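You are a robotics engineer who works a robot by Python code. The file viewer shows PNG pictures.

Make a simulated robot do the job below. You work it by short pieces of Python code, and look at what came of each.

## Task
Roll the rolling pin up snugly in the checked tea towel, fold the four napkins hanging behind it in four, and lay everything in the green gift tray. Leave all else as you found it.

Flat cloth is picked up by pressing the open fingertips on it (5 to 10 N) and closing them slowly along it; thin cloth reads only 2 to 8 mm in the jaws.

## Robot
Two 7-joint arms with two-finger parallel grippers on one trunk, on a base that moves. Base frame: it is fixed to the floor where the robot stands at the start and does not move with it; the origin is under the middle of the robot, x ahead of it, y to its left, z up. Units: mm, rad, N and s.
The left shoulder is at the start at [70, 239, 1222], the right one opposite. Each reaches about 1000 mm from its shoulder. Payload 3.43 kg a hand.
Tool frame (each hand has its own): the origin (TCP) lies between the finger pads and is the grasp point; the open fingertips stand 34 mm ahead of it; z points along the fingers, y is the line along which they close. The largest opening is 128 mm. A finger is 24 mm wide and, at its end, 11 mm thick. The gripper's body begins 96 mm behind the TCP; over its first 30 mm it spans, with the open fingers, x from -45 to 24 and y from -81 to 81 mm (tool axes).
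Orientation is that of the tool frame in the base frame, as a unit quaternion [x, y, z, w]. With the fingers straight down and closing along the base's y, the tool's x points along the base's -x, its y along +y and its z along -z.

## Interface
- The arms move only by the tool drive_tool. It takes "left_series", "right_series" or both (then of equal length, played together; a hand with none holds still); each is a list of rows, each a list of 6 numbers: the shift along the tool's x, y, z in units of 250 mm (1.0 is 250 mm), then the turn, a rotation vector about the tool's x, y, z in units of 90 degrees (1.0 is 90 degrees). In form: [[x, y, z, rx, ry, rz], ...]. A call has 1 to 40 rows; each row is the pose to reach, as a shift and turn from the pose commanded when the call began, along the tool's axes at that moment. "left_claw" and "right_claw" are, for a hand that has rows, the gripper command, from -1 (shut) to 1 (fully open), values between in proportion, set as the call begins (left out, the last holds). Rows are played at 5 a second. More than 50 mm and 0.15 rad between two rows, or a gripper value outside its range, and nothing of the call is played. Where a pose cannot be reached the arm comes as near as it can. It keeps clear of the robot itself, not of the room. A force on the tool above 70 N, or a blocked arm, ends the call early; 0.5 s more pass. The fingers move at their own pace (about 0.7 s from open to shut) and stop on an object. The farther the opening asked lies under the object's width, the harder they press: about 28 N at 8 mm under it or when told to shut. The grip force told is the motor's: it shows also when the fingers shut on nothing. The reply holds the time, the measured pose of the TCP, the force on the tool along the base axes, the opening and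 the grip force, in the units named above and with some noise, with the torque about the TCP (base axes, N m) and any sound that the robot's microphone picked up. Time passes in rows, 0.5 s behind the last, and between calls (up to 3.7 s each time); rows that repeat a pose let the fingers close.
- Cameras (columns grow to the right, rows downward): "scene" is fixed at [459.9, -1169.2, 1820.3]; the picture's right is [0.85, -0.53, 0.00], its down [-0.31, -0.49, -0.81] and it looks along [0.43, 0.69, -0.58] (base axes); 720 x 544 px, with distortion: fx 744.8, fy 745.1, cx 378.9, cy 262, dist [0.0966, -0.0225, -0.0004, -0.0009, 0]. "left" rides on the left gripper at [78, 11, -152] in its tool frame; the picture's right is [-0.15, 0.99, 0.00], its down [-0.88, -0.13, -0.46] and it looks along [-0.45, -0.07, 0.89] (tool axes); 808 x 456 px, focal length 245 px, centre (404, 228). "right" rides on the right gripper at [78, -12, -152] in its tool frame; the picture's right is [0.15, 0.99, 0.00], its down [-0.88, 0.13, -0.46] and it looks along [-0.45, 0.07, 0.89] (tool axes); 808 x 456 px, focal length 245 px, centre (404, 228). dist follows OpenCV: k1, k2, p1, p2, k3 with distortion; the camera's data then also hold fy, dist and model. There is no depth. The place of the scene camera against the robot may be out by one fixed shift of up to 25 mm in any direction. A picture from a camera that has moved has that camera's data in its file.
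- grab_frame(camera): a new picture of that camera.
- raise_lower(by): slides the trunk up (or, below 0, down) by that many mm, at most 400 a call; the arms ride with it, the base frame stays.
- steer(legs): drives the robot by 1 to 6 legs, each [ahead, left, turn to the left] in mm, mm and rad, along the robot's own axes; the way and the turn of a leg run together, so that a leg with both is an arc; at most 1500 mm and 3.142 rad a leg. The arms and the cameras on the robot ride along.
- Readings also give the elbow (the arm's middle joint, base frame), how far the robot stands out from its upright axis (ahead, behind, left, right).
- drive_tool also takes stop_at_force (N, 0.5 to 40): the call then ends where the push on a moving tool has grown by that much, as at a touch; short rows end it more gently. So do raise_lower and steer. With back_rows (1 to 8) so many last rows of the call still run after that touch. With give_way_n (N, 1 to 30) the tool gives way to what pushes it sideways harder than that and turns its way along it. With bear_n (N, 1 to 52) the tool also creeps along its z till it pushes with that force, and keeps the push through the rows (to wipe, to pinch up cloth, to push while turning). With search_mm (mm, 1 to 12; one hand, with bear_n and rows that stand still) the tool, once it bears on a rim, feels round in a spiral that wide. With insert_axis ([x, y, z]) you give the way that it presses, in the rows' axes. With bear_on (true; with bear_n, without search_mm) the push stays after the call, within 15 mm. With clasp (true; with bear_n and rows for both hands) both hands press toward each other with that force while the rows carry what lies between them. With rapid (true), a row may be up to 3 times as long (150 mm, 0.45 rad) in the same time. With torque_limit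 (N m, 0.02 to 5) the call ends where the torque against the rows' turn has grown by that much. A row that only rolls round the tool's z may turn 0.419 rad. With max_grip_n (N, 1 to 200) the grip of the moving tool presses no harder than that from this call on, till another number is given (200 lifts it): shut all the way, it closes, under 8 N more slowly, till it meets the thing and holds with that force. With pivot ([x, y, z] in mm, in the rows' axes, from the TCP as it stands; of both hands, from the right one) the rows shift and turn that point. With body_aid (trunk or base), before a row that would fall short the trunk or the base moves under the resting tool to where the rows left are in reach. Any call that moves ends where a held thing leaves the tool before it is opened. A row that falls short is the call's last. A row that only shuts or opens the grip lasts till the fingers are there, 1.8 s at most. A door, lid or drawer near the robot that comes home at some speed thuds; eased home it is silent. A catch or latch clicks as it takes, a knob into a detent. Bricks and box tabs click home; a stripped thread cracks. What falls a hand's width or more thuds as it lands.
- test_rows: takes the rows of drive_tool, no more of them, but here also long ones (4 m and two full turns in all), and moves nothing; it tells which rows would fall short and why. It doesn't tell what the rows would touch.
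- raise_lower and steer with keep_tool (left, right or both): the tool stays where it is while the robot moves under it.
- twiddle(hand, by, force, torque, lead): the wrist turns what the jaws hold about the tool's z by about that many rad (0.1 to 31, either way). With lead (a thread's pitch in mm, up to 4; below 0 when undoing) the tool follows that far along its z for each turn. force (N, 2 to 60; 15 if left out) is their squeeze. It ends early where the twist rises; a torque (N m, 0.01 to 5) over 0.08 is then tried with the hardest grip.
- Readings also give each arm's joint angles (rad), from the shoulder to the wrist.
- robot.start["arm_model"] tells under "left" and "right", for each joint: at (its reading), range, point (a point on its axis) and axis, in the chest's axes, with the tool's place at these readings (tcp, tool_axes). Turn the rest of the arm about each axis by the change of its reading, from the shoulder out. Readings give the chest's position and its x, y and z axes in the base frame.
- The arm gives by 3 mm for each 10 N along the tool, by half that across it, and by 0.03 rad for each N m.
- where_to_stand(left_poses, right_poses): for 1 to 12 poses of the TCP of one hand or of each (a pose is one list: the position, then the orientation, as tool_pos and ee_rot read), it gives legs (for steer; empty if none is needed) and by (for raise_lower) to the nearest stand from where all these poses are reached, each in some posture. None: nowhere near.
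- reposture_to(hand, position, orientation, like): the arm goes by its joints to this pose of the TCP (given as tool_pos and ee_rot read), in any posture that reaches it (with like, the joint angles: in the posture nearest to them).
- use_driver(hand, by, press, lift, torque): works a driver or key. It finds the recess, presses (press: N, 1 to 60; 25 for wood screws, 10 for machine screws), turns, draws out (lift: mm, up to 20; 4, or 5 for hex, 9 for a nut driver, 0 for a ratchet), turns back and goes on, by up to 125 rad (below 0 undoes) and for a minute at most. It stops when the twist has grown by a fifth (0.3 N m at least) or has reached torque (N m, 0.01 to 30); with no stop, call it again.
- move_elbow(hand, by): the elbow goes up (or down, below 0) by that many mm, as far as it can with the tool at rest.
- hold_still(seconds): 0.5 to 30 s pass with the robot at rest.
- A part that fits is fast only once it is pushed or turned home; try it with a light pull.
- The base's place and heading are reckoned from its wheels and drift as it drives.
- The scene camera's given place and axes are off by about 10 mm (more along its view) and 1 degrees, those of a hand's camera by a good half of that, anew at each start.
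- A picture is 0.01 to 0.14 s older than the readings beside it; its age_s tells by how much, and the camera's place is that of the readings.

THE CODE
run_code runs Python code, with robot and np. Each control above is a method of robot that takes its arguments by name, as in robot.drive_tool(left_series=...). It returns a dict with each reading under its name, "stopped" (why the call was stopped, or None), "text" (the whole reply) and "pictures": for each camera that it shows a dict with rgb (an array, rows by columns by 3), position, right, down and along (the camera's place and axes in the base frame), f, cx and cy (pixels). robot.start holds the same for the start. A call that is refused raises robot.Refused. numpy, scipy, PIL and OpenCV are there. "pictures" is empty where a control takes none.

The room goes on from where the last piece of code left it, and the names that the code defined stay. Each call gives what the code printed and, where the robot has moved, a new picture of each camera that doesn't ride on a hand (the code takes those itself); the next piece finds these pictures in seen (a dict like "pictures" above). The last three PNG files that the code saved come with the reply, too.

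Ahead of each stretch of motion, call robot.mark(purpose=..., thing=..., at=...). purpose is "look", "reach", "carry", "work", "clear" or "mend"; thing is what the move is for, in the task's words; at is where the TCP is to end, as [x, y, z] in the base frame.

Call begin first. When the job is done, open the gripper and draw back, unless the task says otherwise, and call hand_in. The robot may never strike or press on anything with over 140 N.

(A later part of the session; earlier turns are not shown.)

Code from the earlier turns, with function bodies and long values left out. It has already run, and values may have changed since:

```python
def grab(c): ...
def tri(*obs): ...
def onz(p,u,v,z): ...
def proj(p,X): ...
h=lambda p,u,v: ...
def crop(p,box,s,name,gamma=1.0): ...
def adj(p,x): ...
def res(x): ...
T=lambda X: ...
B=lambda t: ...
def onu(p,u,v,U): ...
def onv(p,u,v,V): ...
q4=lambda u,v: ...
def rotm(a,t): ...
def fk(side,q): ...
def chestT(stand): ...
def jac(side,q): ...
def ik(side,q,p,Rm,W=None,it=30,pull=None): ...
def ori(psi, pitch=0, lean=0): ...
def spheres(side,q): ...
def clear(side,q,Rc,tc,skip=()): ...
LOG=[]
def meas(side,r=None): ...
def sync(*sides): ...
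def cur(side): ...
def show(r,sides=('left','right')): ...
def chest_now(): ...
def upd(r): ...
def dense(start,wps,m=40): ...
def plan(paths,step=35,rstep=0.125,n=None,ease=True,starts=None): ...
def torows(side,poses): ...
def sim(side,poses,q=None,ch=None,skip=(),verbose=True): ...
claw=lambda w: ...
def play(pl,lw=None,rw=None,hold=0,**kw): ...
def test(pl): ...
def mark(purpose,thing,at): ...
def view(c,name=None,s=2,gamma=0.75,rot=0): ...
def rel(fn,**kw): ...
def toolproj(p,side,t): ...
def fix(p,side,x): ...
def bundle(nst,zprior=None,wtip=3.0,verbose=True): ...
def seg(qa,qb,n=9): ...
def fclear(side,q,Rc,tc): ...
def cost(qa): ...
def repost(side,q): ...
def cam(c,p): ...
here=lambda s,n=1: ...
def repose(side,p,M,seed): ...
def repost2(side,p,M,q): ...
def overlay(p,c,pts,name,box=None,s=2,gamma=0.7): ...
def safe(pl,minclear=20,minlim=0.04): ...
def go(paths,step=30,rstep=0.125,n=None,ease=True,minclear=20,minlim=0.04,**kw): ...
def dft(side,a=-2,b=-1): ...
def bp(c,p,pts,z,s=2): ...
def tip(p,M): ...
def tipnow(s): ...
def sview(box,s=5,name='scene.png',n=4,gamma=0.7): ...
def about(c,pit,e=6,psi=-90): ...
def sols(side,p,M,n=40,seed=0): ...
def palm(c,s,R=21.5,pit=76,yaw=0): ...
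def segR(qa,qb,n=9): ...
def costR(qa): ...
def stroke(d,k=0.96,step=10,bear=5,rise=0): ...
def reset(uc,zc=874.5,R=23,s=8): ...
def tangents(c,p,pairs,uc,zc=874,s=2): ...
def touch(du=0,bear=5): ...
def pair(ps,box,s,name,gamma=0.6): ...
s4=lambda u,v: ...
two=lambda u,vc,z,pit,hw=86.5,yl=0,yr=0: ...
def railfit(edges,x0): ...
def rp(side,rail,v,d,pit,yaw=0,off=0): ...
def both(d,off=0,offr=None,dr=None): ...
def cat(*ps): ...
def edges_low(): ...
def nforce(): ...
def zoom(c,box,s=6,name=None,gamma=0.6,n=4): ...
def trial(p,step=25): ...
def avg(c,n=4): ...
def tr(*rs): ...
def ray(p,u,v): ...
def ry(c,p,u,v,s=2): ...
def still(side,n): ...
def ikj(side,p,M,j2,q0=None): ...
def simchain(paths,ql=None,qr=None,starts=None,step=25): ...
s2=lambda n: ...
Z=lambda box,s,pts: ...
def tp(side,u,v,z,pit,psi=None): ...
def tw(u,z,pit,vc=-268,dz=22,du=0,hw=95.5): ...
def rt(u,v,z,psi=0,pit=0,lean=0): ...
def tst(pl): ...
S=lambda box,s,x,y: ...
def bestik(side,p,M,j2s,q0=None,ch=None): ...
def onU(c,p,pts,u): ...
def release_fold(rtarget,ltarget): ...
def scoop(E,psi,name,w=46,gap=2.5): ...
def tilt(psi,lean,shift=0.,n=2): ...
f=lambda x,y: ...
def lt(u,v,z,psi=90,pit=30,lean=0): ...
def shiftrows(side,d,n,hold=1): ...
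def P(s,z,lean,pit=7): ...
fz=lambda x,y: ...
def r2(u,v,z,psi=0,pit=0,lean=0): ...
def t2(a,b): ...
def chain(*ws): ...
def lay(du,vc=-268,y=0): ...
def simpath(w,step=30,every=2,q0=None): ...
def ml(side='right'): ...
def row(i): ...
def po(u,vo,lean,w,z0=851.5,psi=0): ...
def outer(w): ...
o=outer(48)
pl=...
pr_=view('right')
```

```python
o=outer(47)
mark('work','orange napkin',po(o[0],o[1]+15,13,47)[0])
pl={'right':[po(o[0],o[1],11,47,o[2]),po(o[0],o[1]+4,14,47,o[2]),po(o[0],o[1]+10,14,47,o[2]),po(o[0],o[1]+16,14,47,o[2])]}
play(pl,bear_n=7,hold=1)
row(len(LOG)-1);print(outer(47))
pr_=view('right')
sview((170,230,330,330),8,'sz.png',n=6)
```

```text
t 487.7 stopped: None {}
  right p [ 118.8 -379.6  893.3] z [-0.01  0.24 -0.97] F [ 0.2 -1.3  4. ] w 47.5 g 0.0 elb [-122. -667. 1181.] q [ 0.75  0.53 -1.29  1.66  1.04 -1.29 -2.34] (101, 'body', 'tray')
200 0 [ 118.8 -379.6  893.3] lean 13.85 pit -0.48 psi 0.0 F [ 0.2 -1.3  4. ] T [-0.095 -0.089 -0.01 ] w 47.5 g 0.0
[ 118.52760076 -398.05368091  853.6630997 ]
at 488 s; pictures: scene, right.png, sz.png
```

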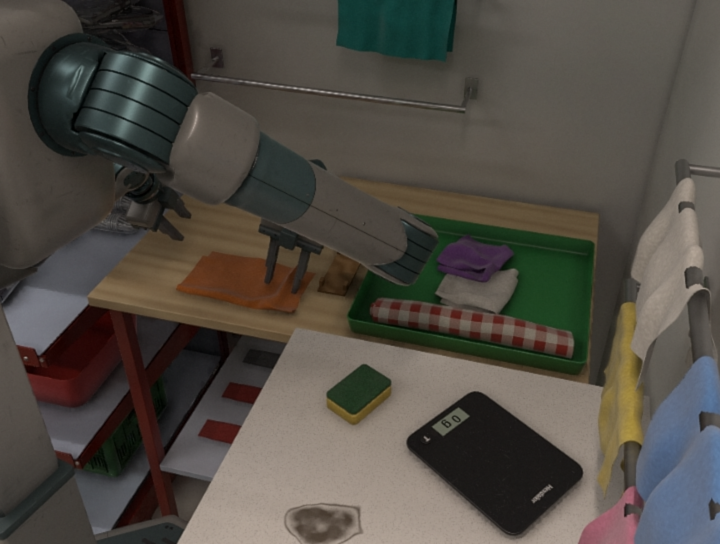

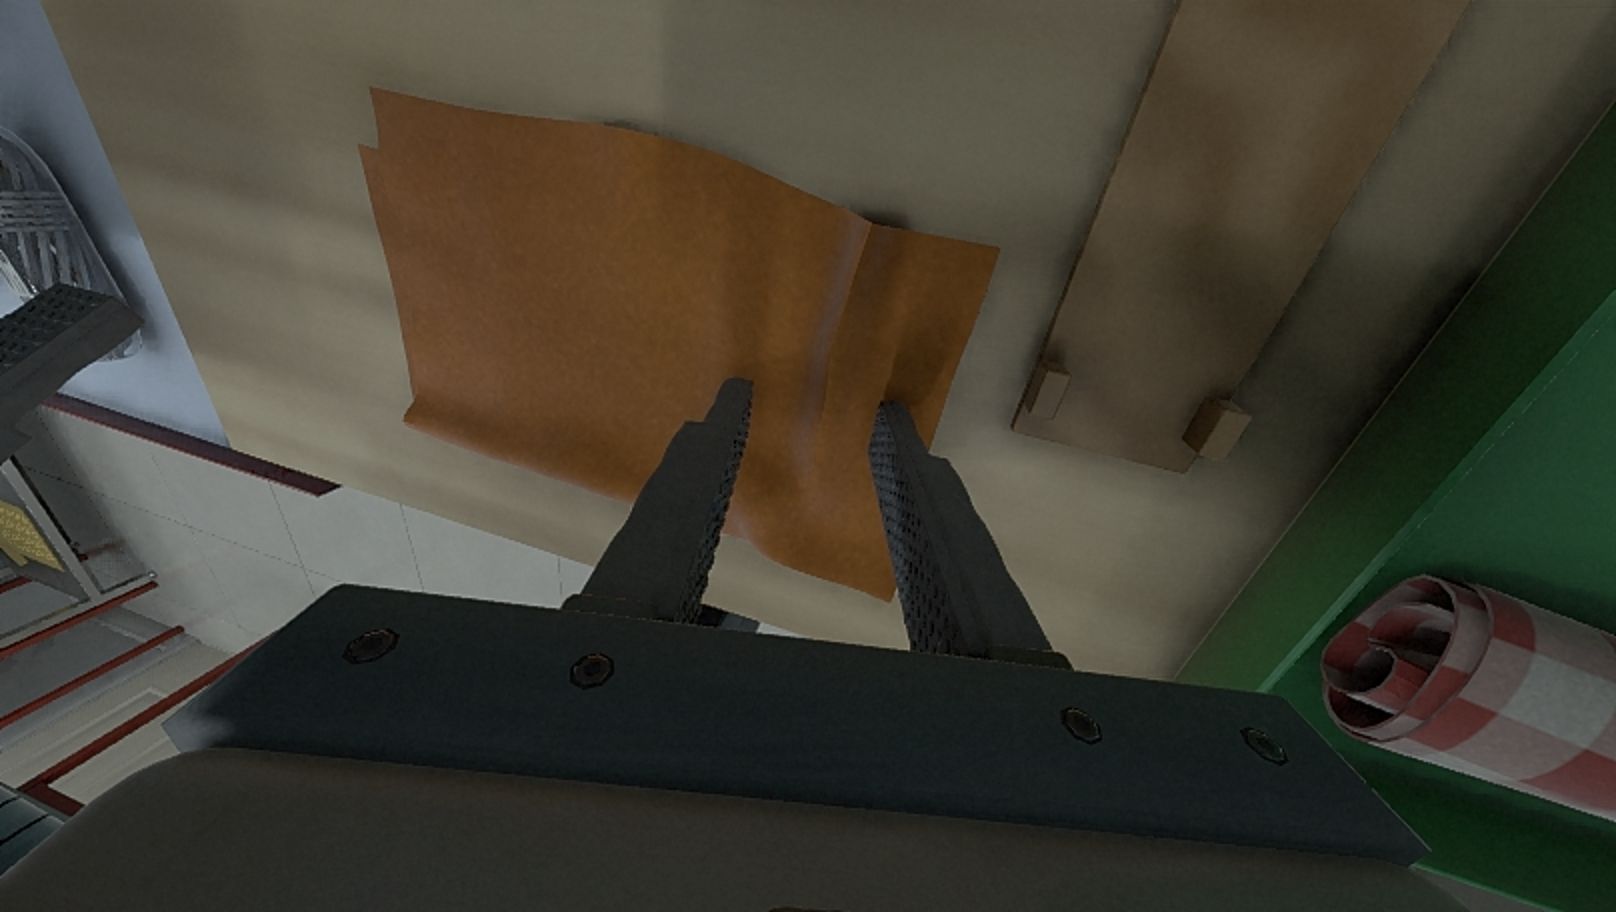

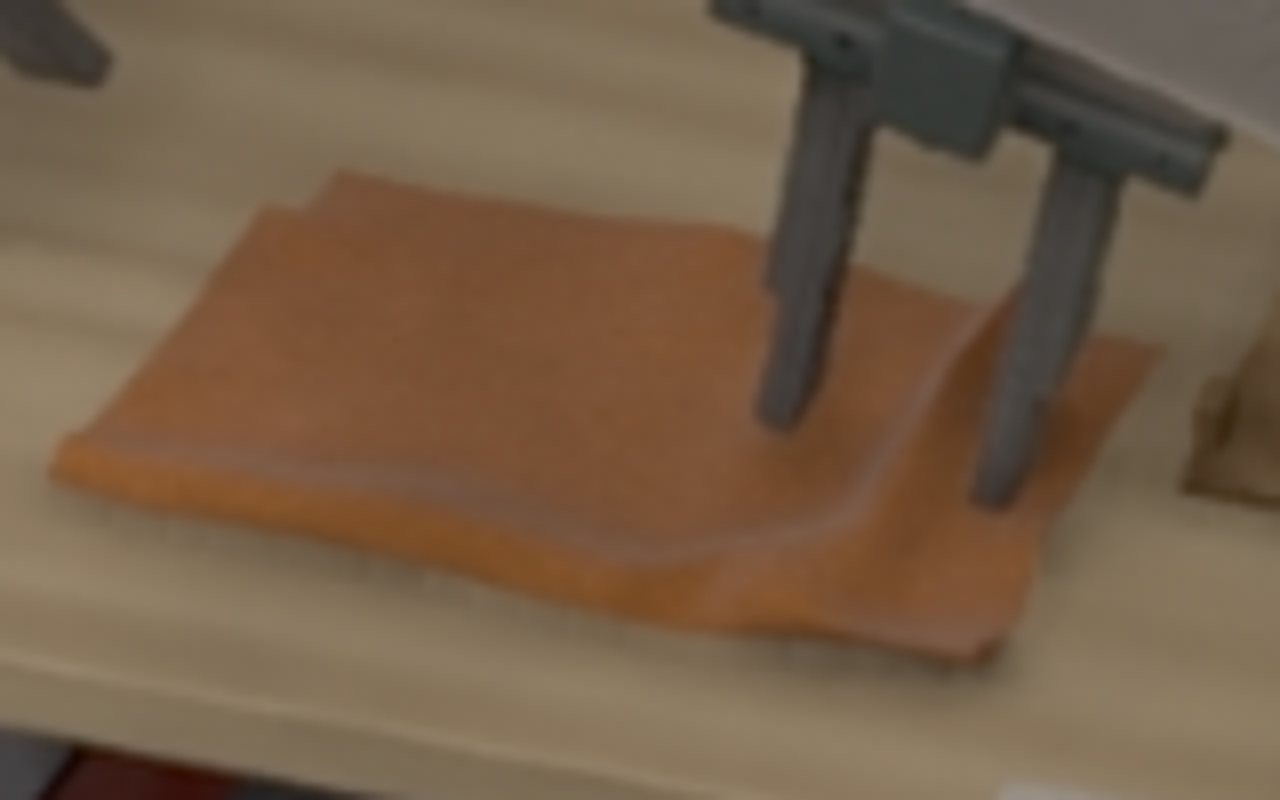

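```python
o=outer(47.5);z0=o[2]
pl={'right':[po(o[0],o[1],l,47.5,z0-dz) for l,dz in((10,0.4),(6,0.9),(2.5,1.4),(0.5,1.7),(-0.55,1.8))]}
play(pl,bear_n=10,hold=3)
row(len(LOG)-1);print(outer(47.5))
pr_=zoom('right',(600,220,1040,600),5,'rz.png',gamma=0.8,n=4)
sview((170,230,330,330),8,'sz.png',n=6)
```

```text
t 489.9 stopped: None {}
  right p [ 118.2 -369.1  885.6] z [ 0.01 -0.01 -1.  ] F [-1.2 -2.5 10. ] w 47.6 g 0.0 elb [ -90. -630. 1178.] q [ 0.79  0.42 -1.39  1.66  0.84 -1.47 -2.15] (116, 'body', 'table')
201 0 [ 118.2 -369.1  885.6] lean -0.38 pit 0.34 psi -0.0 F [-1.2 -2.5 10. ] T [ 0.023 -0.049  0.02 ] w 47.6 g 0.0
[ 118.36329971 -397.11038295  851.78523379]
at 490 s; pictures: scene, rz.png, sz.png
```

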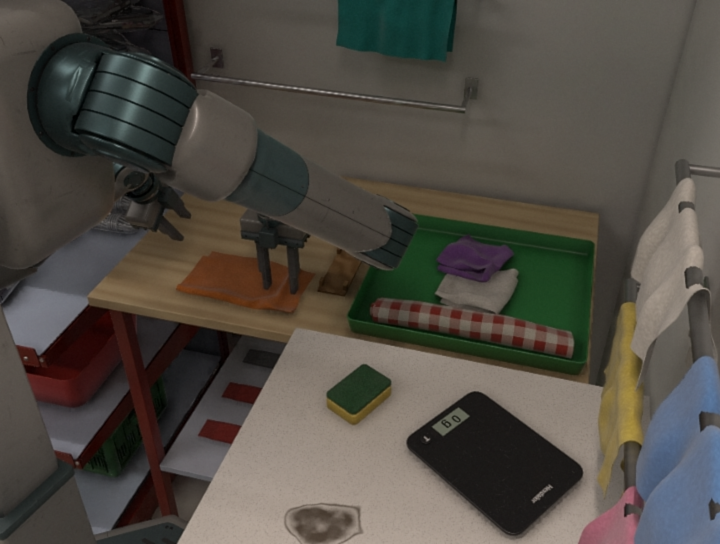

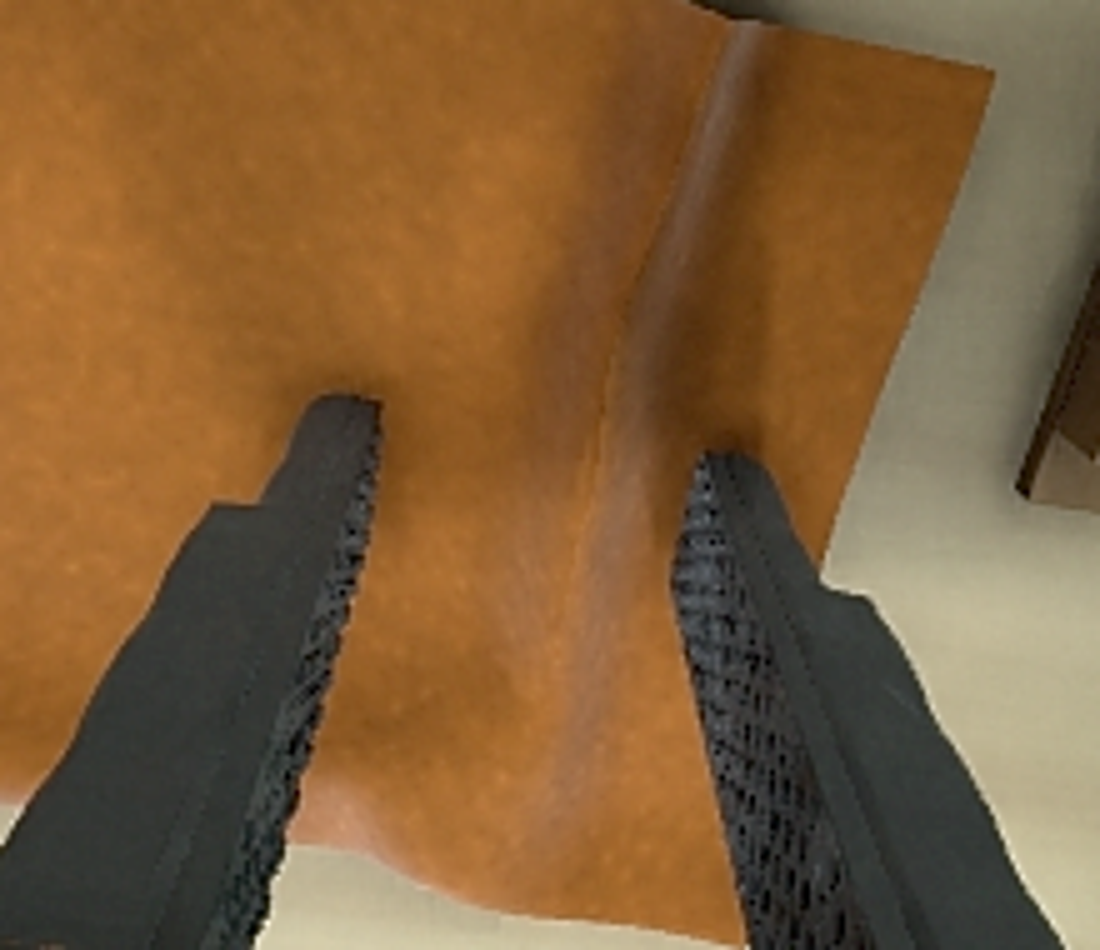

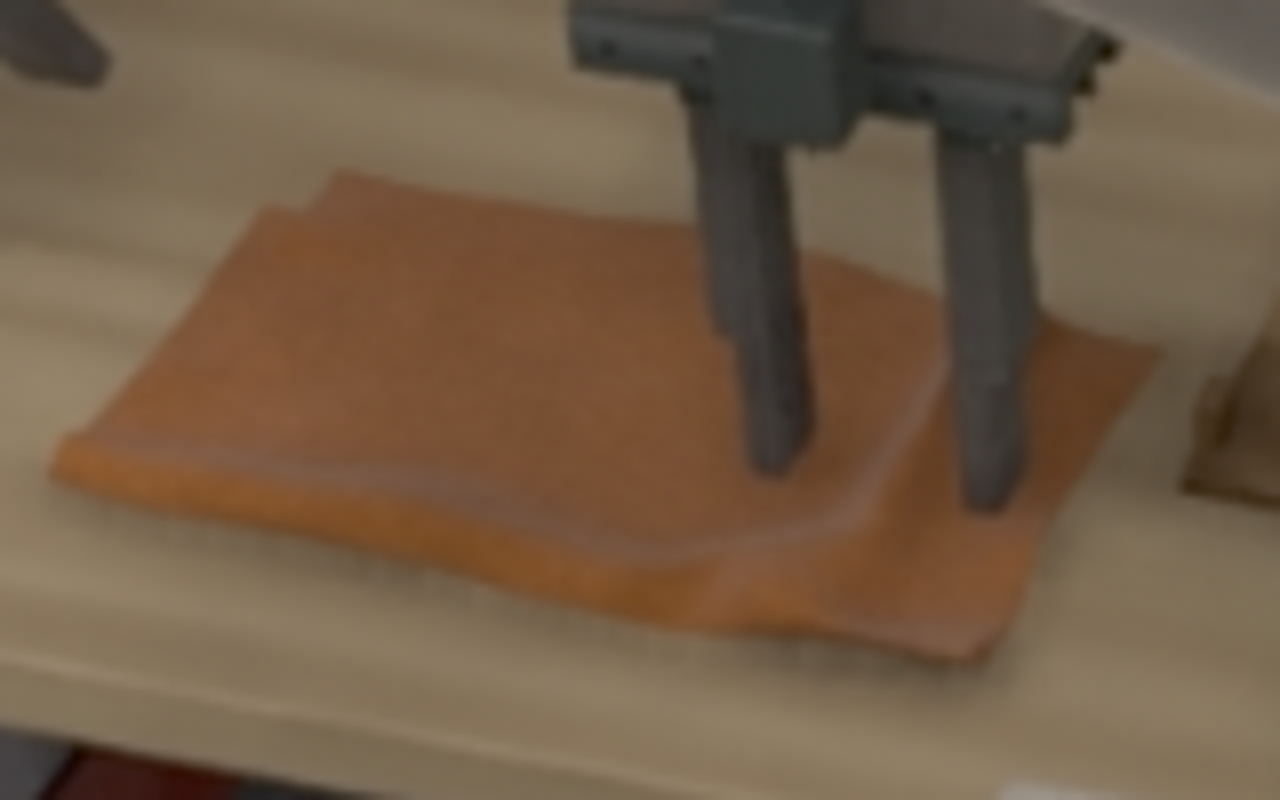

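```python
play(still('right',6),rw=0,bear_n=10,max_grip_n=40)
row(len(LOG)-1)
pr_=view('right')
sview((170,230,330,330),8,'sz.png',n=6)
```

```text
t 492.3 stopped: None {}
  right p [ 118.8 -369.3  885.6] z [ 0.01 -0.   -1.  ] F [ 0.2 -1.4 11.2] w 11.9 g 27.9 elb [ -90. -630. 1178.] q [ 0.79  0.43 -1.39  1.66  0.84 -1.47 -2.15] (116, 'body', 'table')
202 0 [ 118.8 -369.3  885.6] lean -0.27 pit 0.39 psi -0.0 F [ 0.2 -1.4 11.2] T [-0.114  0.023  0.02 ] w 11.9 g 27.9
at 492 s; pictures: scene, right.png, sz.png
```

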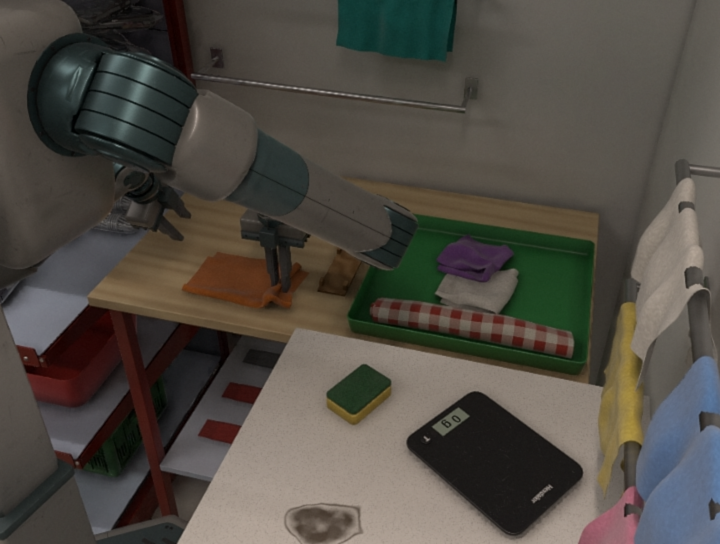

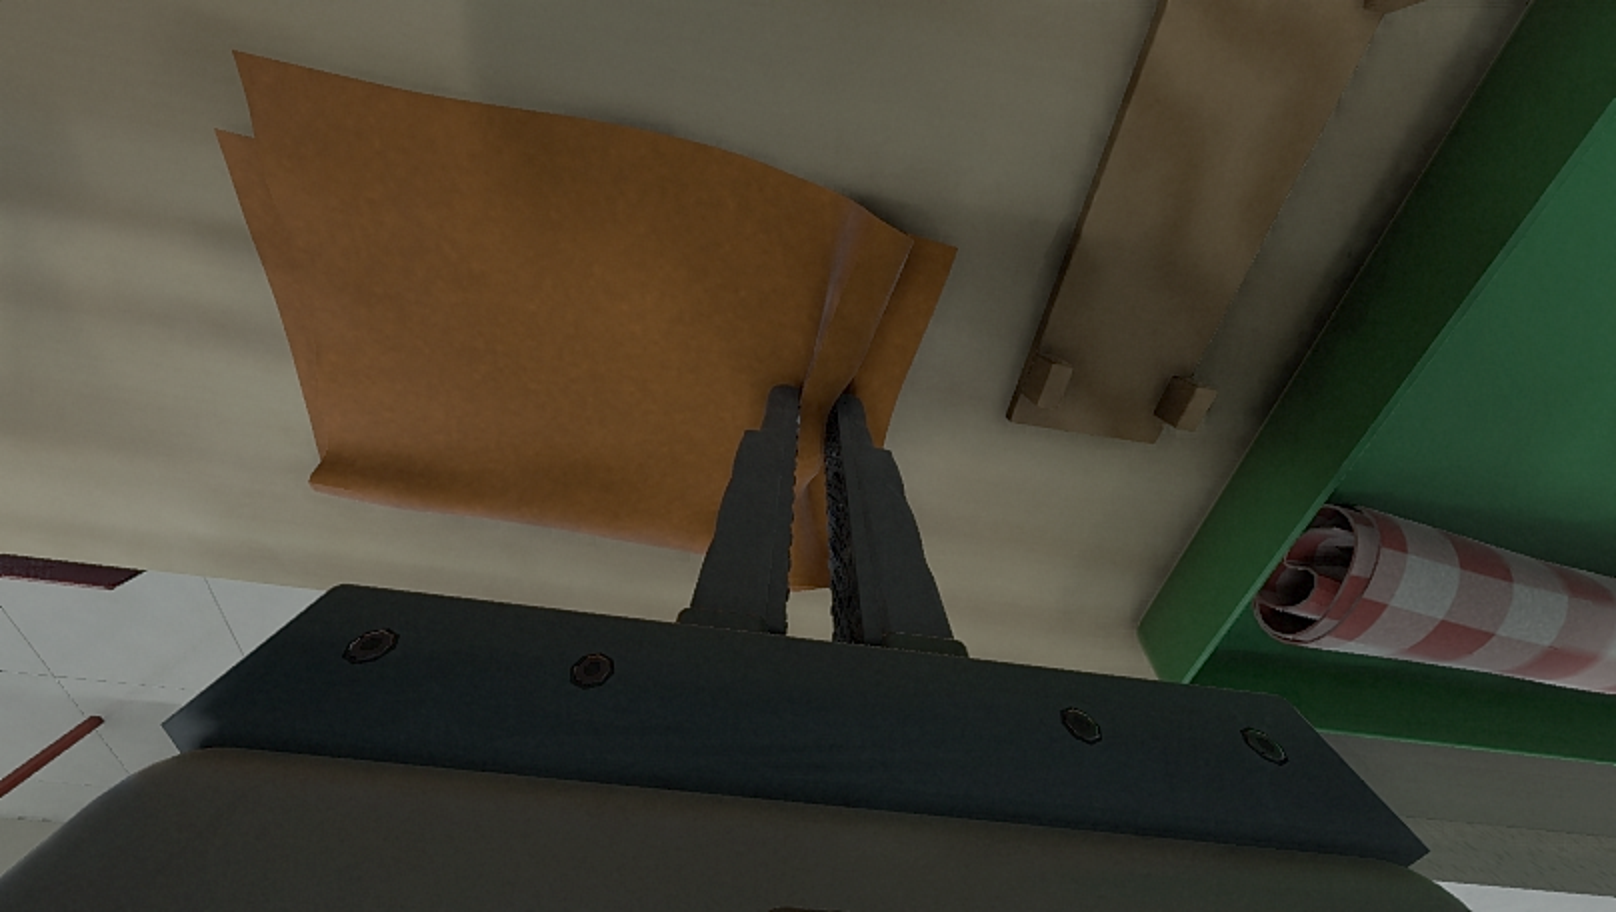

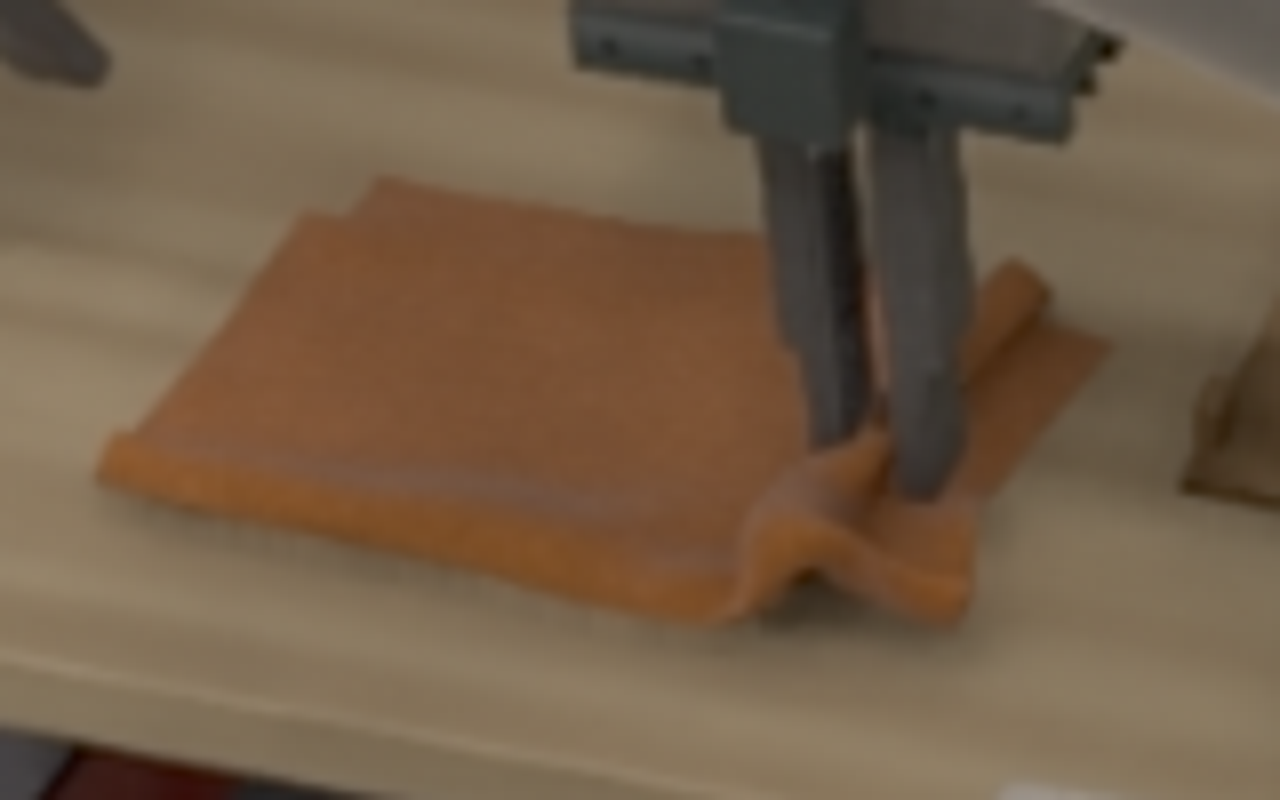

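```python
mark('mend','orange napkin',(118,-375,885))
o=outer(47);z0=o[2]
pl={'right':[cur('right')]*2+[po(o[0],o[1],4,47,z0+0.3),po(o[0],o[1],8,47,z0+0.7)]}
play(pl,rw=47,bear_n=8,max_grip_n=40,hold=1)
row(len(LOG)-1);print(outer(47))
pr_=zoom('right',(600,180,1040,600),5,'rz.png',gamma=0.8,n=4)
sview((170,230,330,330),8,'sz.png',n=6)
```

```text
t 493.8 stopped: None {}
  right p [ 118.8 -372.9  889.8] z [-0.    0.13 -0.99] F [-0.2  0.6 14.9] w 46.4 g 0.1 elb [-106. -650. 1180.] q [ 0.77  0.48 -1.34  1.67  0.94 -1.37 -2.24] (113, 'body', 'table')
203 0 [ 118.8 -372.9  889.8] lean 7.54 pit -0.13 psi 0.0 F [-0.2  0.6 14.9] T [-0.432  0.003 -0.02 ] w 46.4 g 0.1
[ 118.70451388 -395.72143883  852.47859121]
at 494 s; pictures: scene, rz.png, sz.png
```

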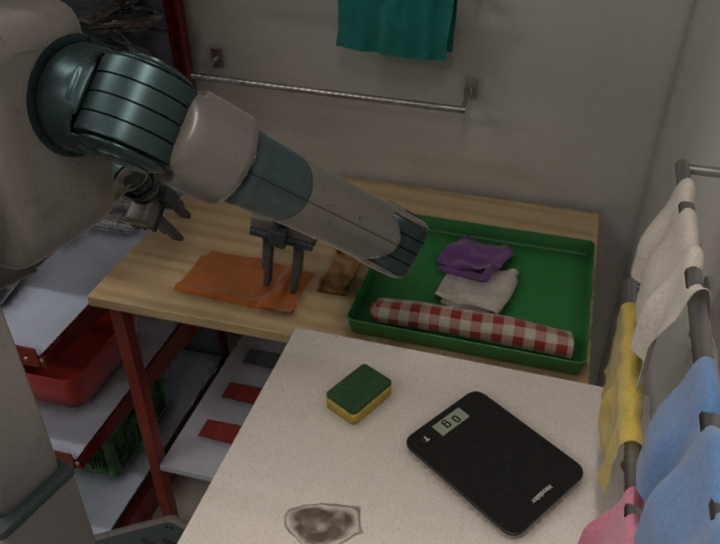

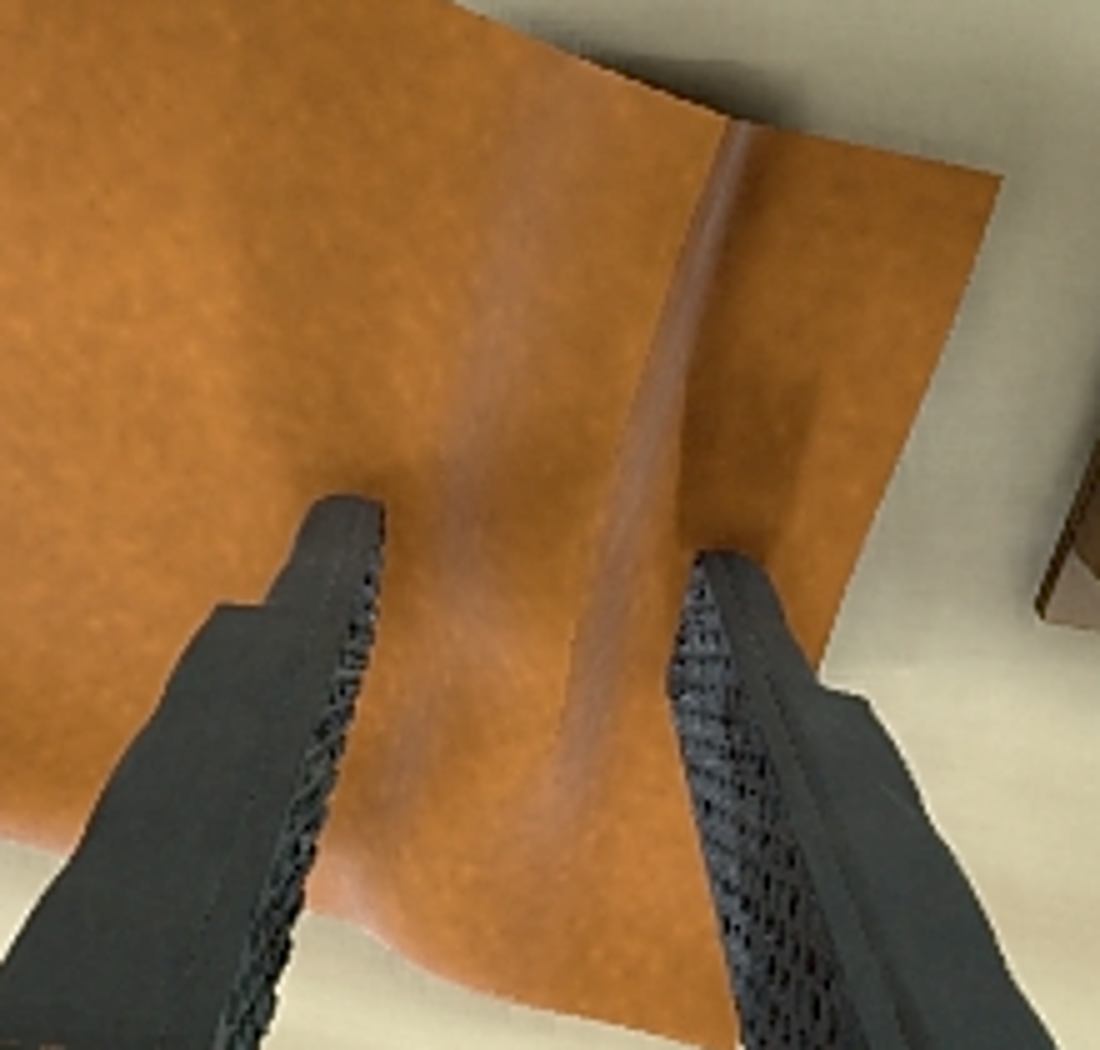

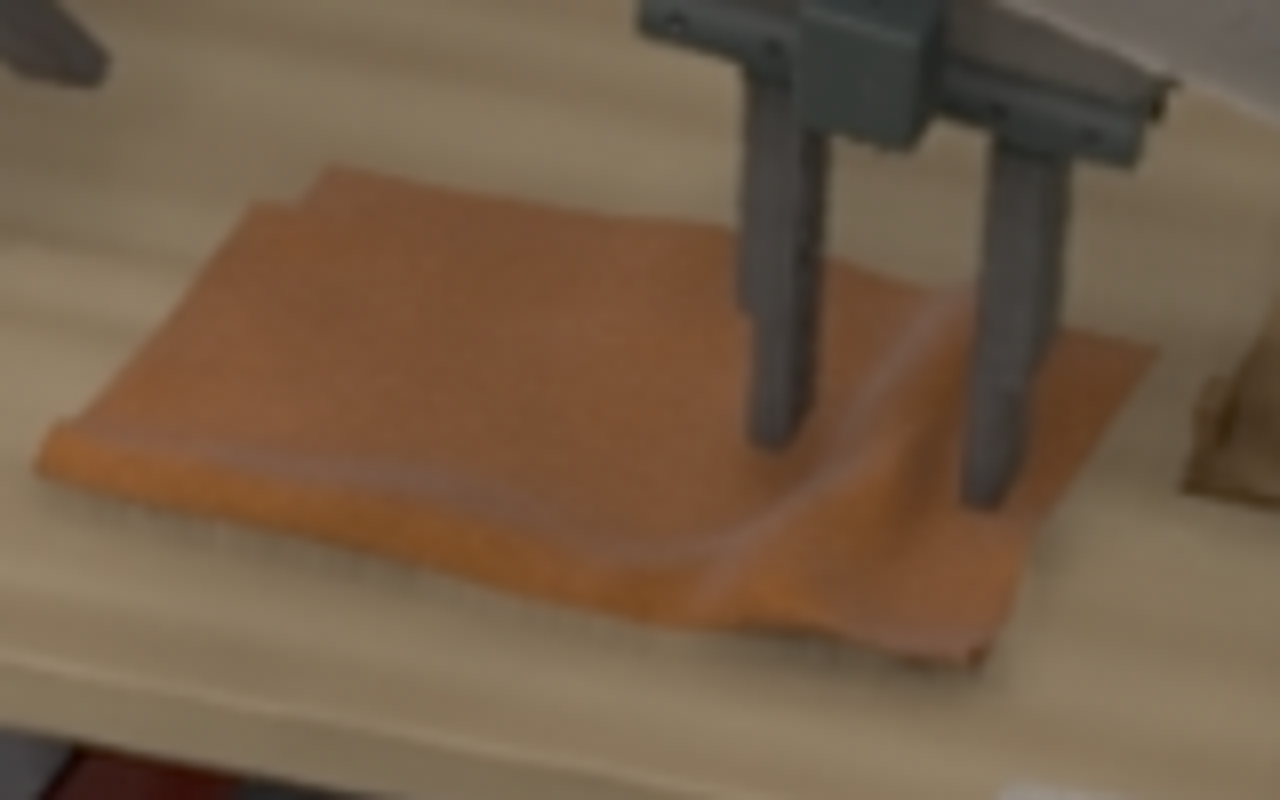

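```python
o=outer(46.4);z0=o[2]
play({'right':[po(o[0],o[1],11.5,46.4,z0+0.8),po(o[0],o[1],15,46.4,z0+1.6)]},bear_n=8)
row(len(LOG)-1)
o=outer(46.4);z0=o[2];print(o)
pl={'right':[po(o[0],o[1],15,41,z0),po(o[0],o[1],15,36,z0)]+[po(o[0],o[1],l,36,z0-dz) for l,dz in((11,0.5),(7,1.0),(3,1.5),(0.5,1.8),(-0.6,1.9))]}
play(pl,rw=36,bear_n=10,hold=3)
row(len(LOG)-1);print(outer(36))
pr_=zoom('right',(600,180,1040,600),5,'rz.png',gamma=0.8,n=4)
sview((170,230,330,330),8,'sz.png',n=6)
```

```text
t 494.7 stopped: None {}
  right p [ 118.7 -378.4  893.4] z [-0.    0.26 -0.97] F [ 0.2  1.2 11.5] w 46.2 g 0.0 elb [-123. -669. 1181.] q [ 0.74  0.54 -1.29  1.66  1.05 -1.27 -2.34] (99, 'body', 'tray')
204 0 [ 118.7 -378.4  893.4] lean 14.89 pit -0.04 psi -0.0 F [ 0.2  1.2 11.5] T [-0.279 -0.097  0.   ] w 46.2 g 0.0
[ 118.6055023  -395.81307906  853.4980452 ]
t 496.8 stopped: None {}
  right p [ 118.2 -373.4  885.6] z [-0. -0. -1.] F [-0.5 -0.4  9.4] w 36.0 g 0.0 elb [ -90. -633. 1180.] q [ 0.8   0.43 -1.4   1.66  0.86 -1.47 -2.17] (116, 'body', 'table')
205 0 [ 118.2 -373.4  885.6] lean -0.28 pit -0.23 psi 0.0 F [-0.5 -0.4  9.4] T [-0.028 -0.001  0.   ] w 36.0 g 0.0
[ 118.11322837 -395.54539937  851.7076886 ]
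at 497 s; pictures: scene, rz.png, sz.png
```

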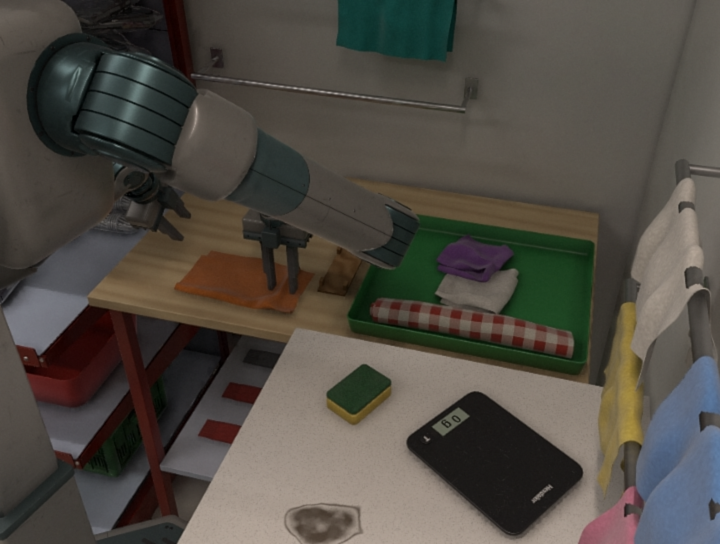

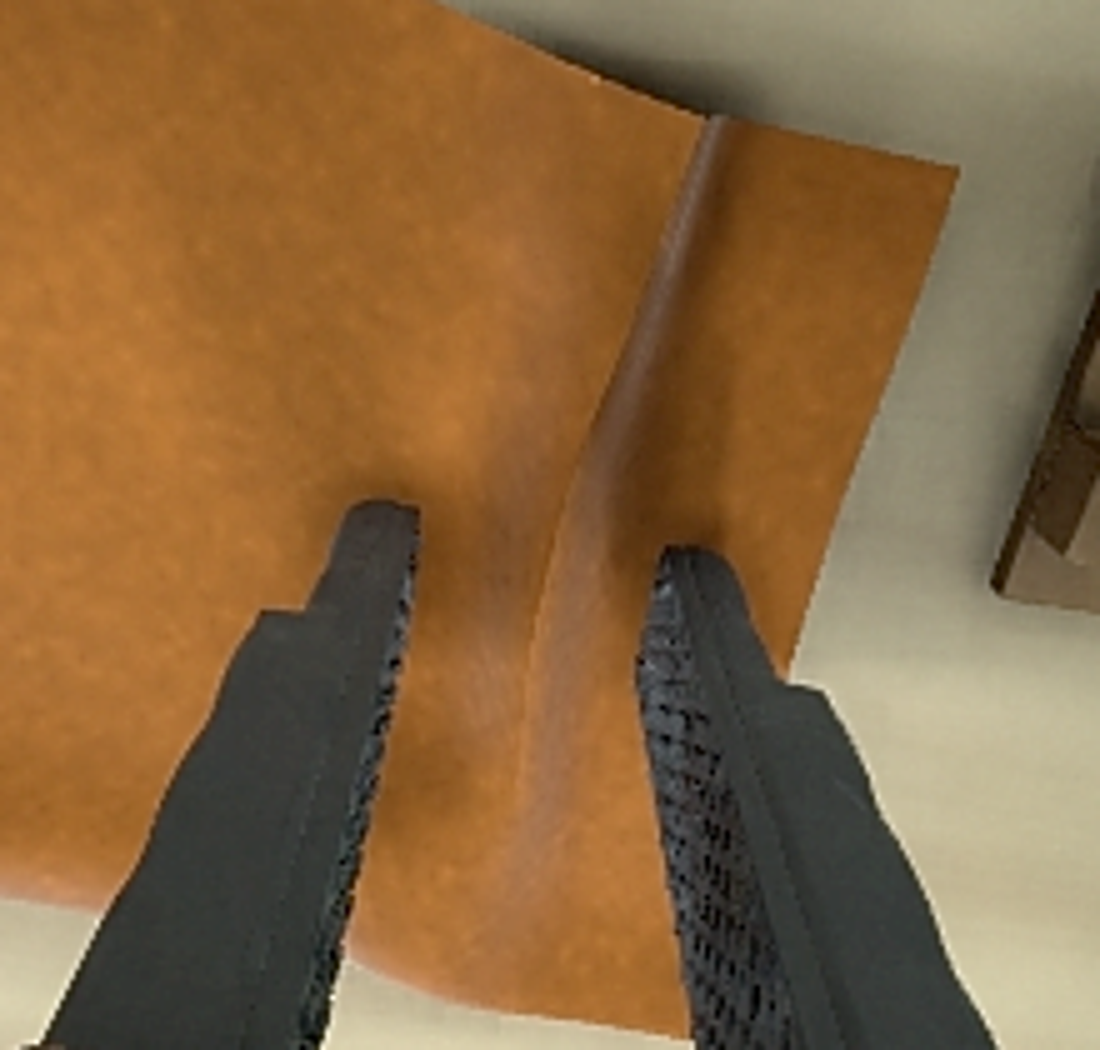

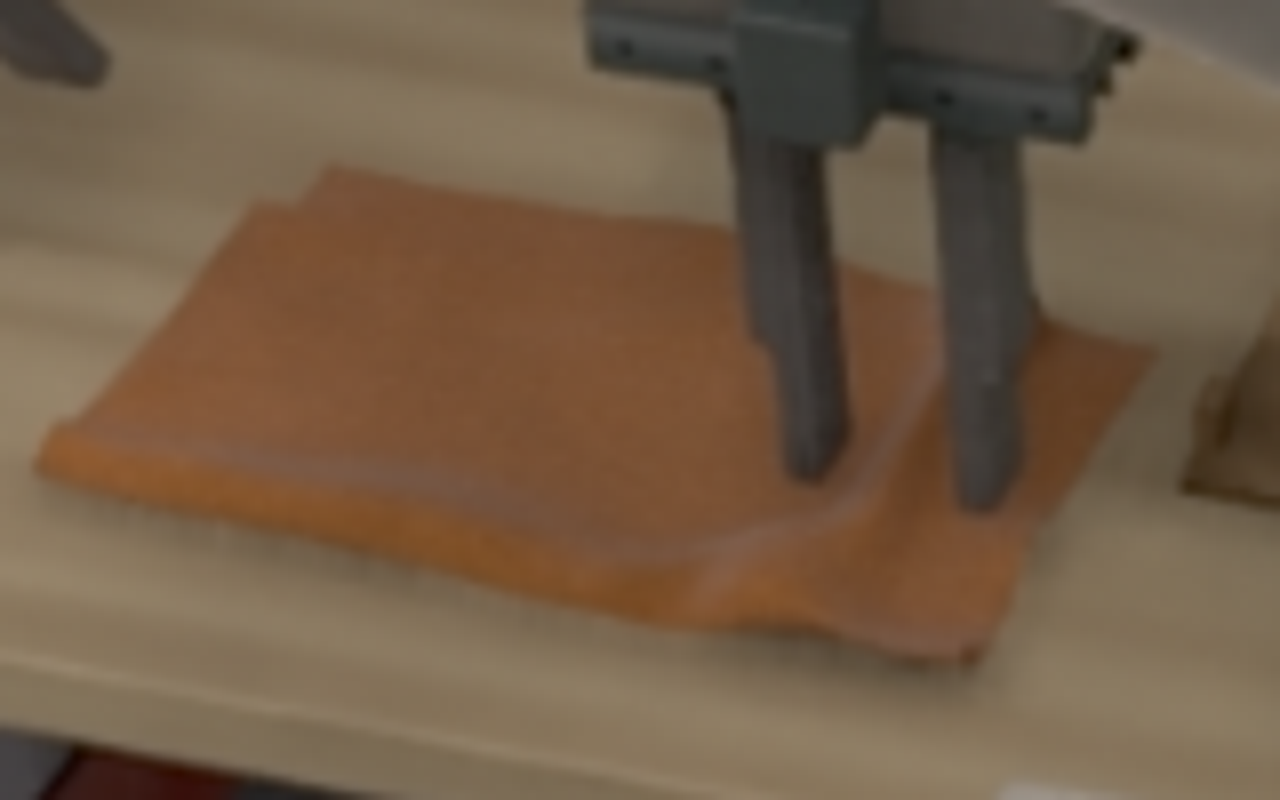

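```python
mark('work','orange napkin',(118,-373,885))
play(still('right',5),rw=0,bear_n=10,max_grip_n=40)
row(len(LOG)-1)
pr_=view('right')
sview((170,230,330,330),8,'sz.png',n=6)
```

```text
t 501.0 stopped: None {}
  right p [ 118.8 -374.6  885.5] z [-0. -0. -1.] F [-1.1 -1.5 10.4] w 1.9 g 21.8 elb [ -90. -634. 1180.] q [ 0.8   0.44 -1.4   1.66  0.86 -1.47 -2.17] (116, 'body', 'table')
206 0 [ 118.8 -374.6  885.5] lean -0.17 pit -0.19 psi -0.0 F [-1.1 -1.5 10.4] T [-0.074 -0.081 -0.01 ] w 1.9 g 21.8
at 501 s; pictures: scene, right.png, sz.png
```

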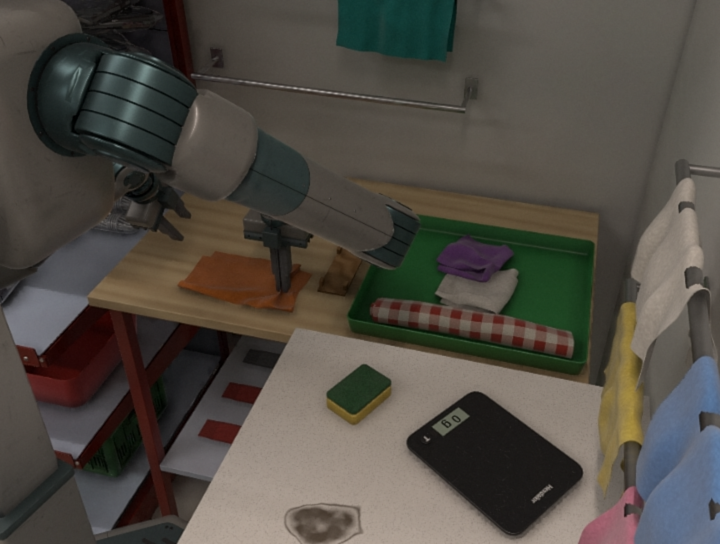

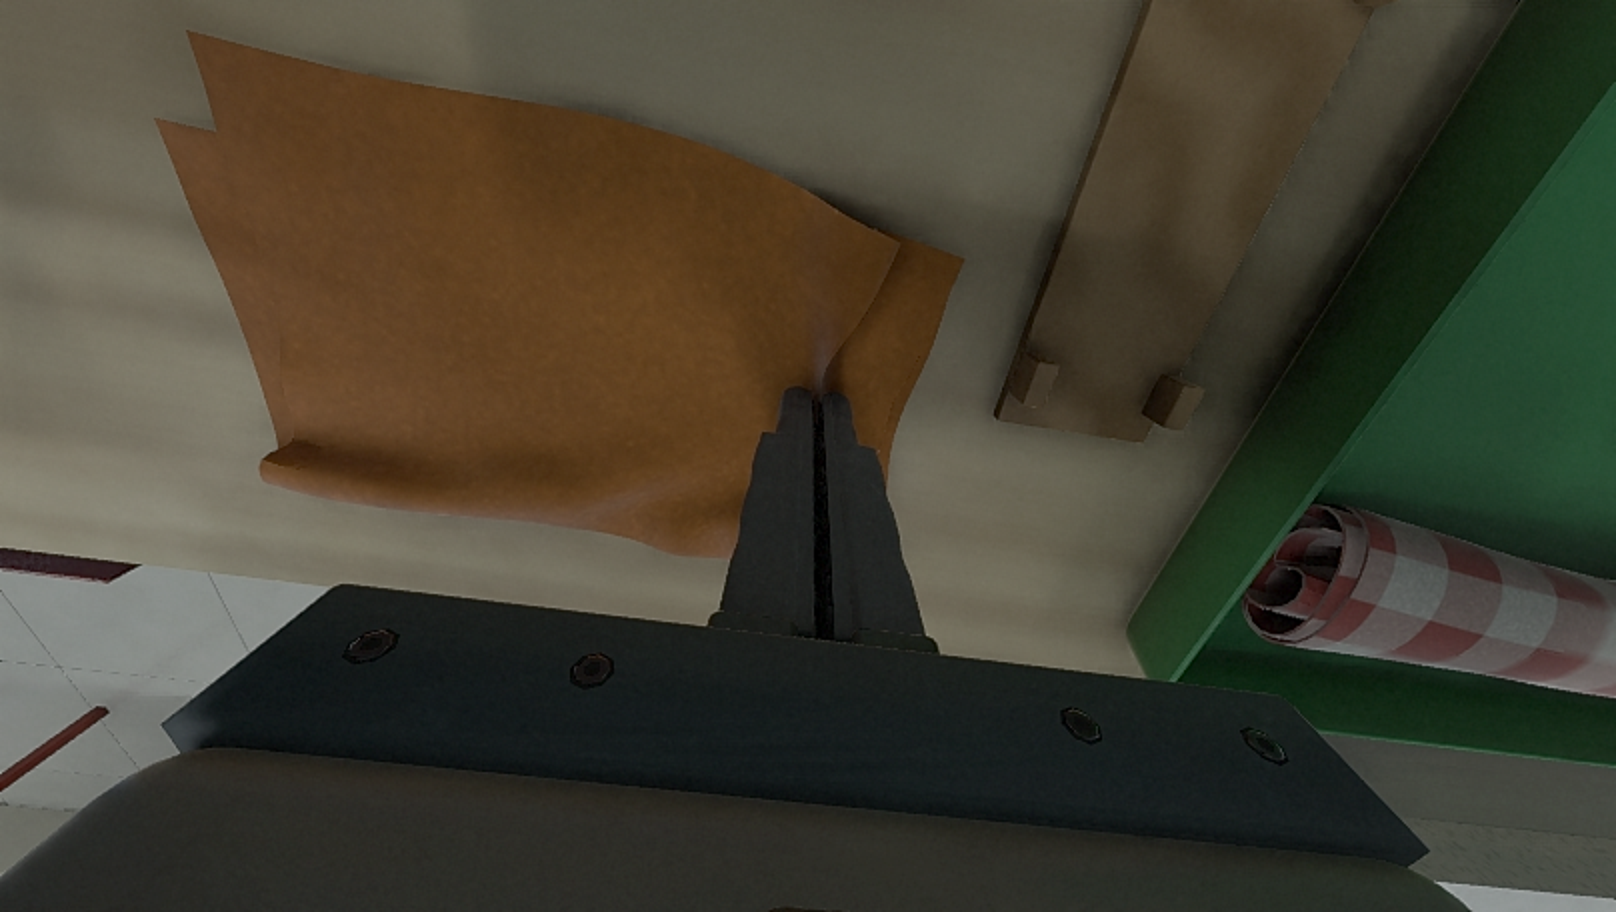

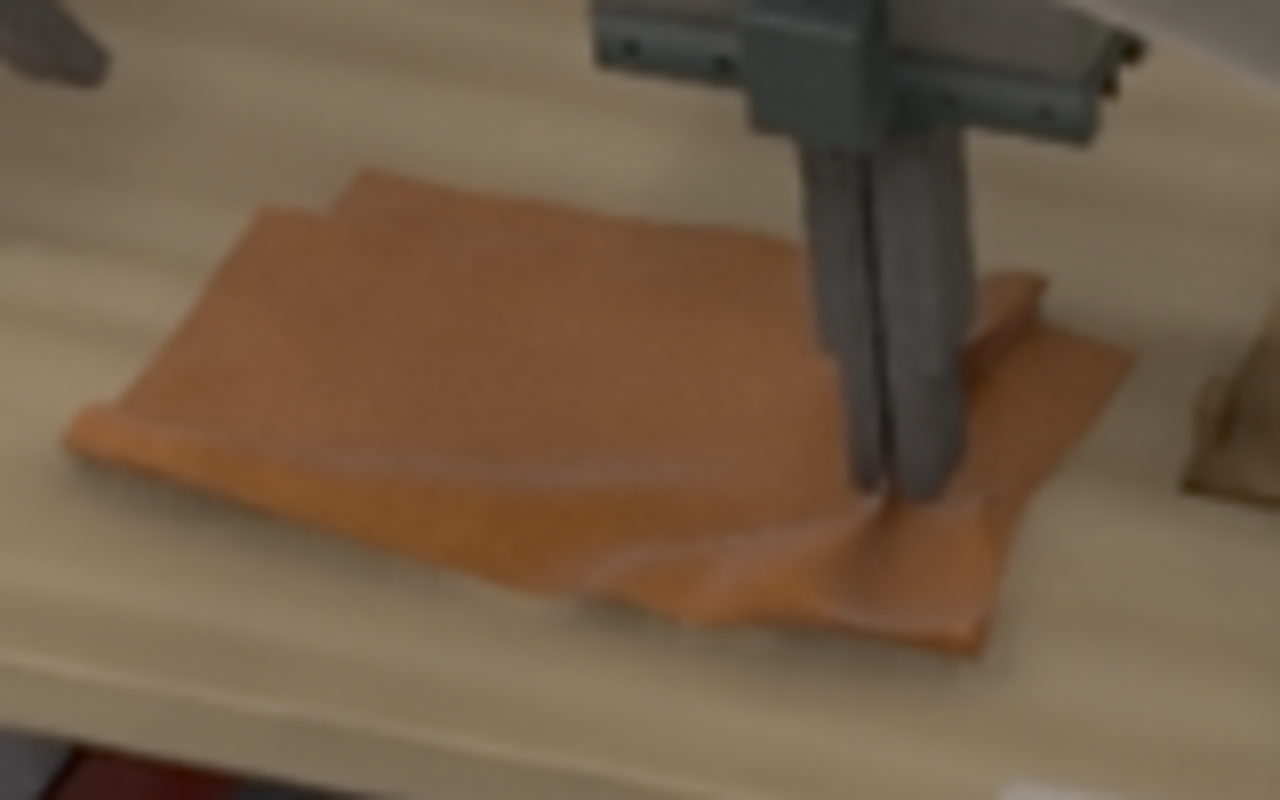

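```python
mark('mend','orange napkin',(118,-374,885))
play(still('right',3),rw=56,bear_n=10,max_grip_n=40)
row(len(LOG)-1);print(outer(55))
pr_=view('right')
zoom('right',(620,200,1060,620),5,'rz.png',gamma=0.8,n=6)
sview((170,230,330,330),8,'sz.png',n=6)
```

```text
t 502.2 stopped: None {}
  right p [ 118.3 -374.4  885.6] z [-0. -0. -1.] F [-0.7 -1.7 10.6] w 54.4 g 0.1 elb [ -91. -633. 1180.] q [ 0.8   0.44 -1.4   1.66  0.86 -1.47 -2.17] (116, 'body', 'table')
207 0 [ 118.3 -374.4  885.6] lean -0.21 pit -0.08 psi -0.0 F [-0.7 -1.7 10.6] T [-0.05   0.005 -0.01 ] w 54.4 g 0.1
[ 118.18828455 -405.99573535  851.71774262]
at 502 s; pictures: scene, right.png, rz.png, sz.png
```

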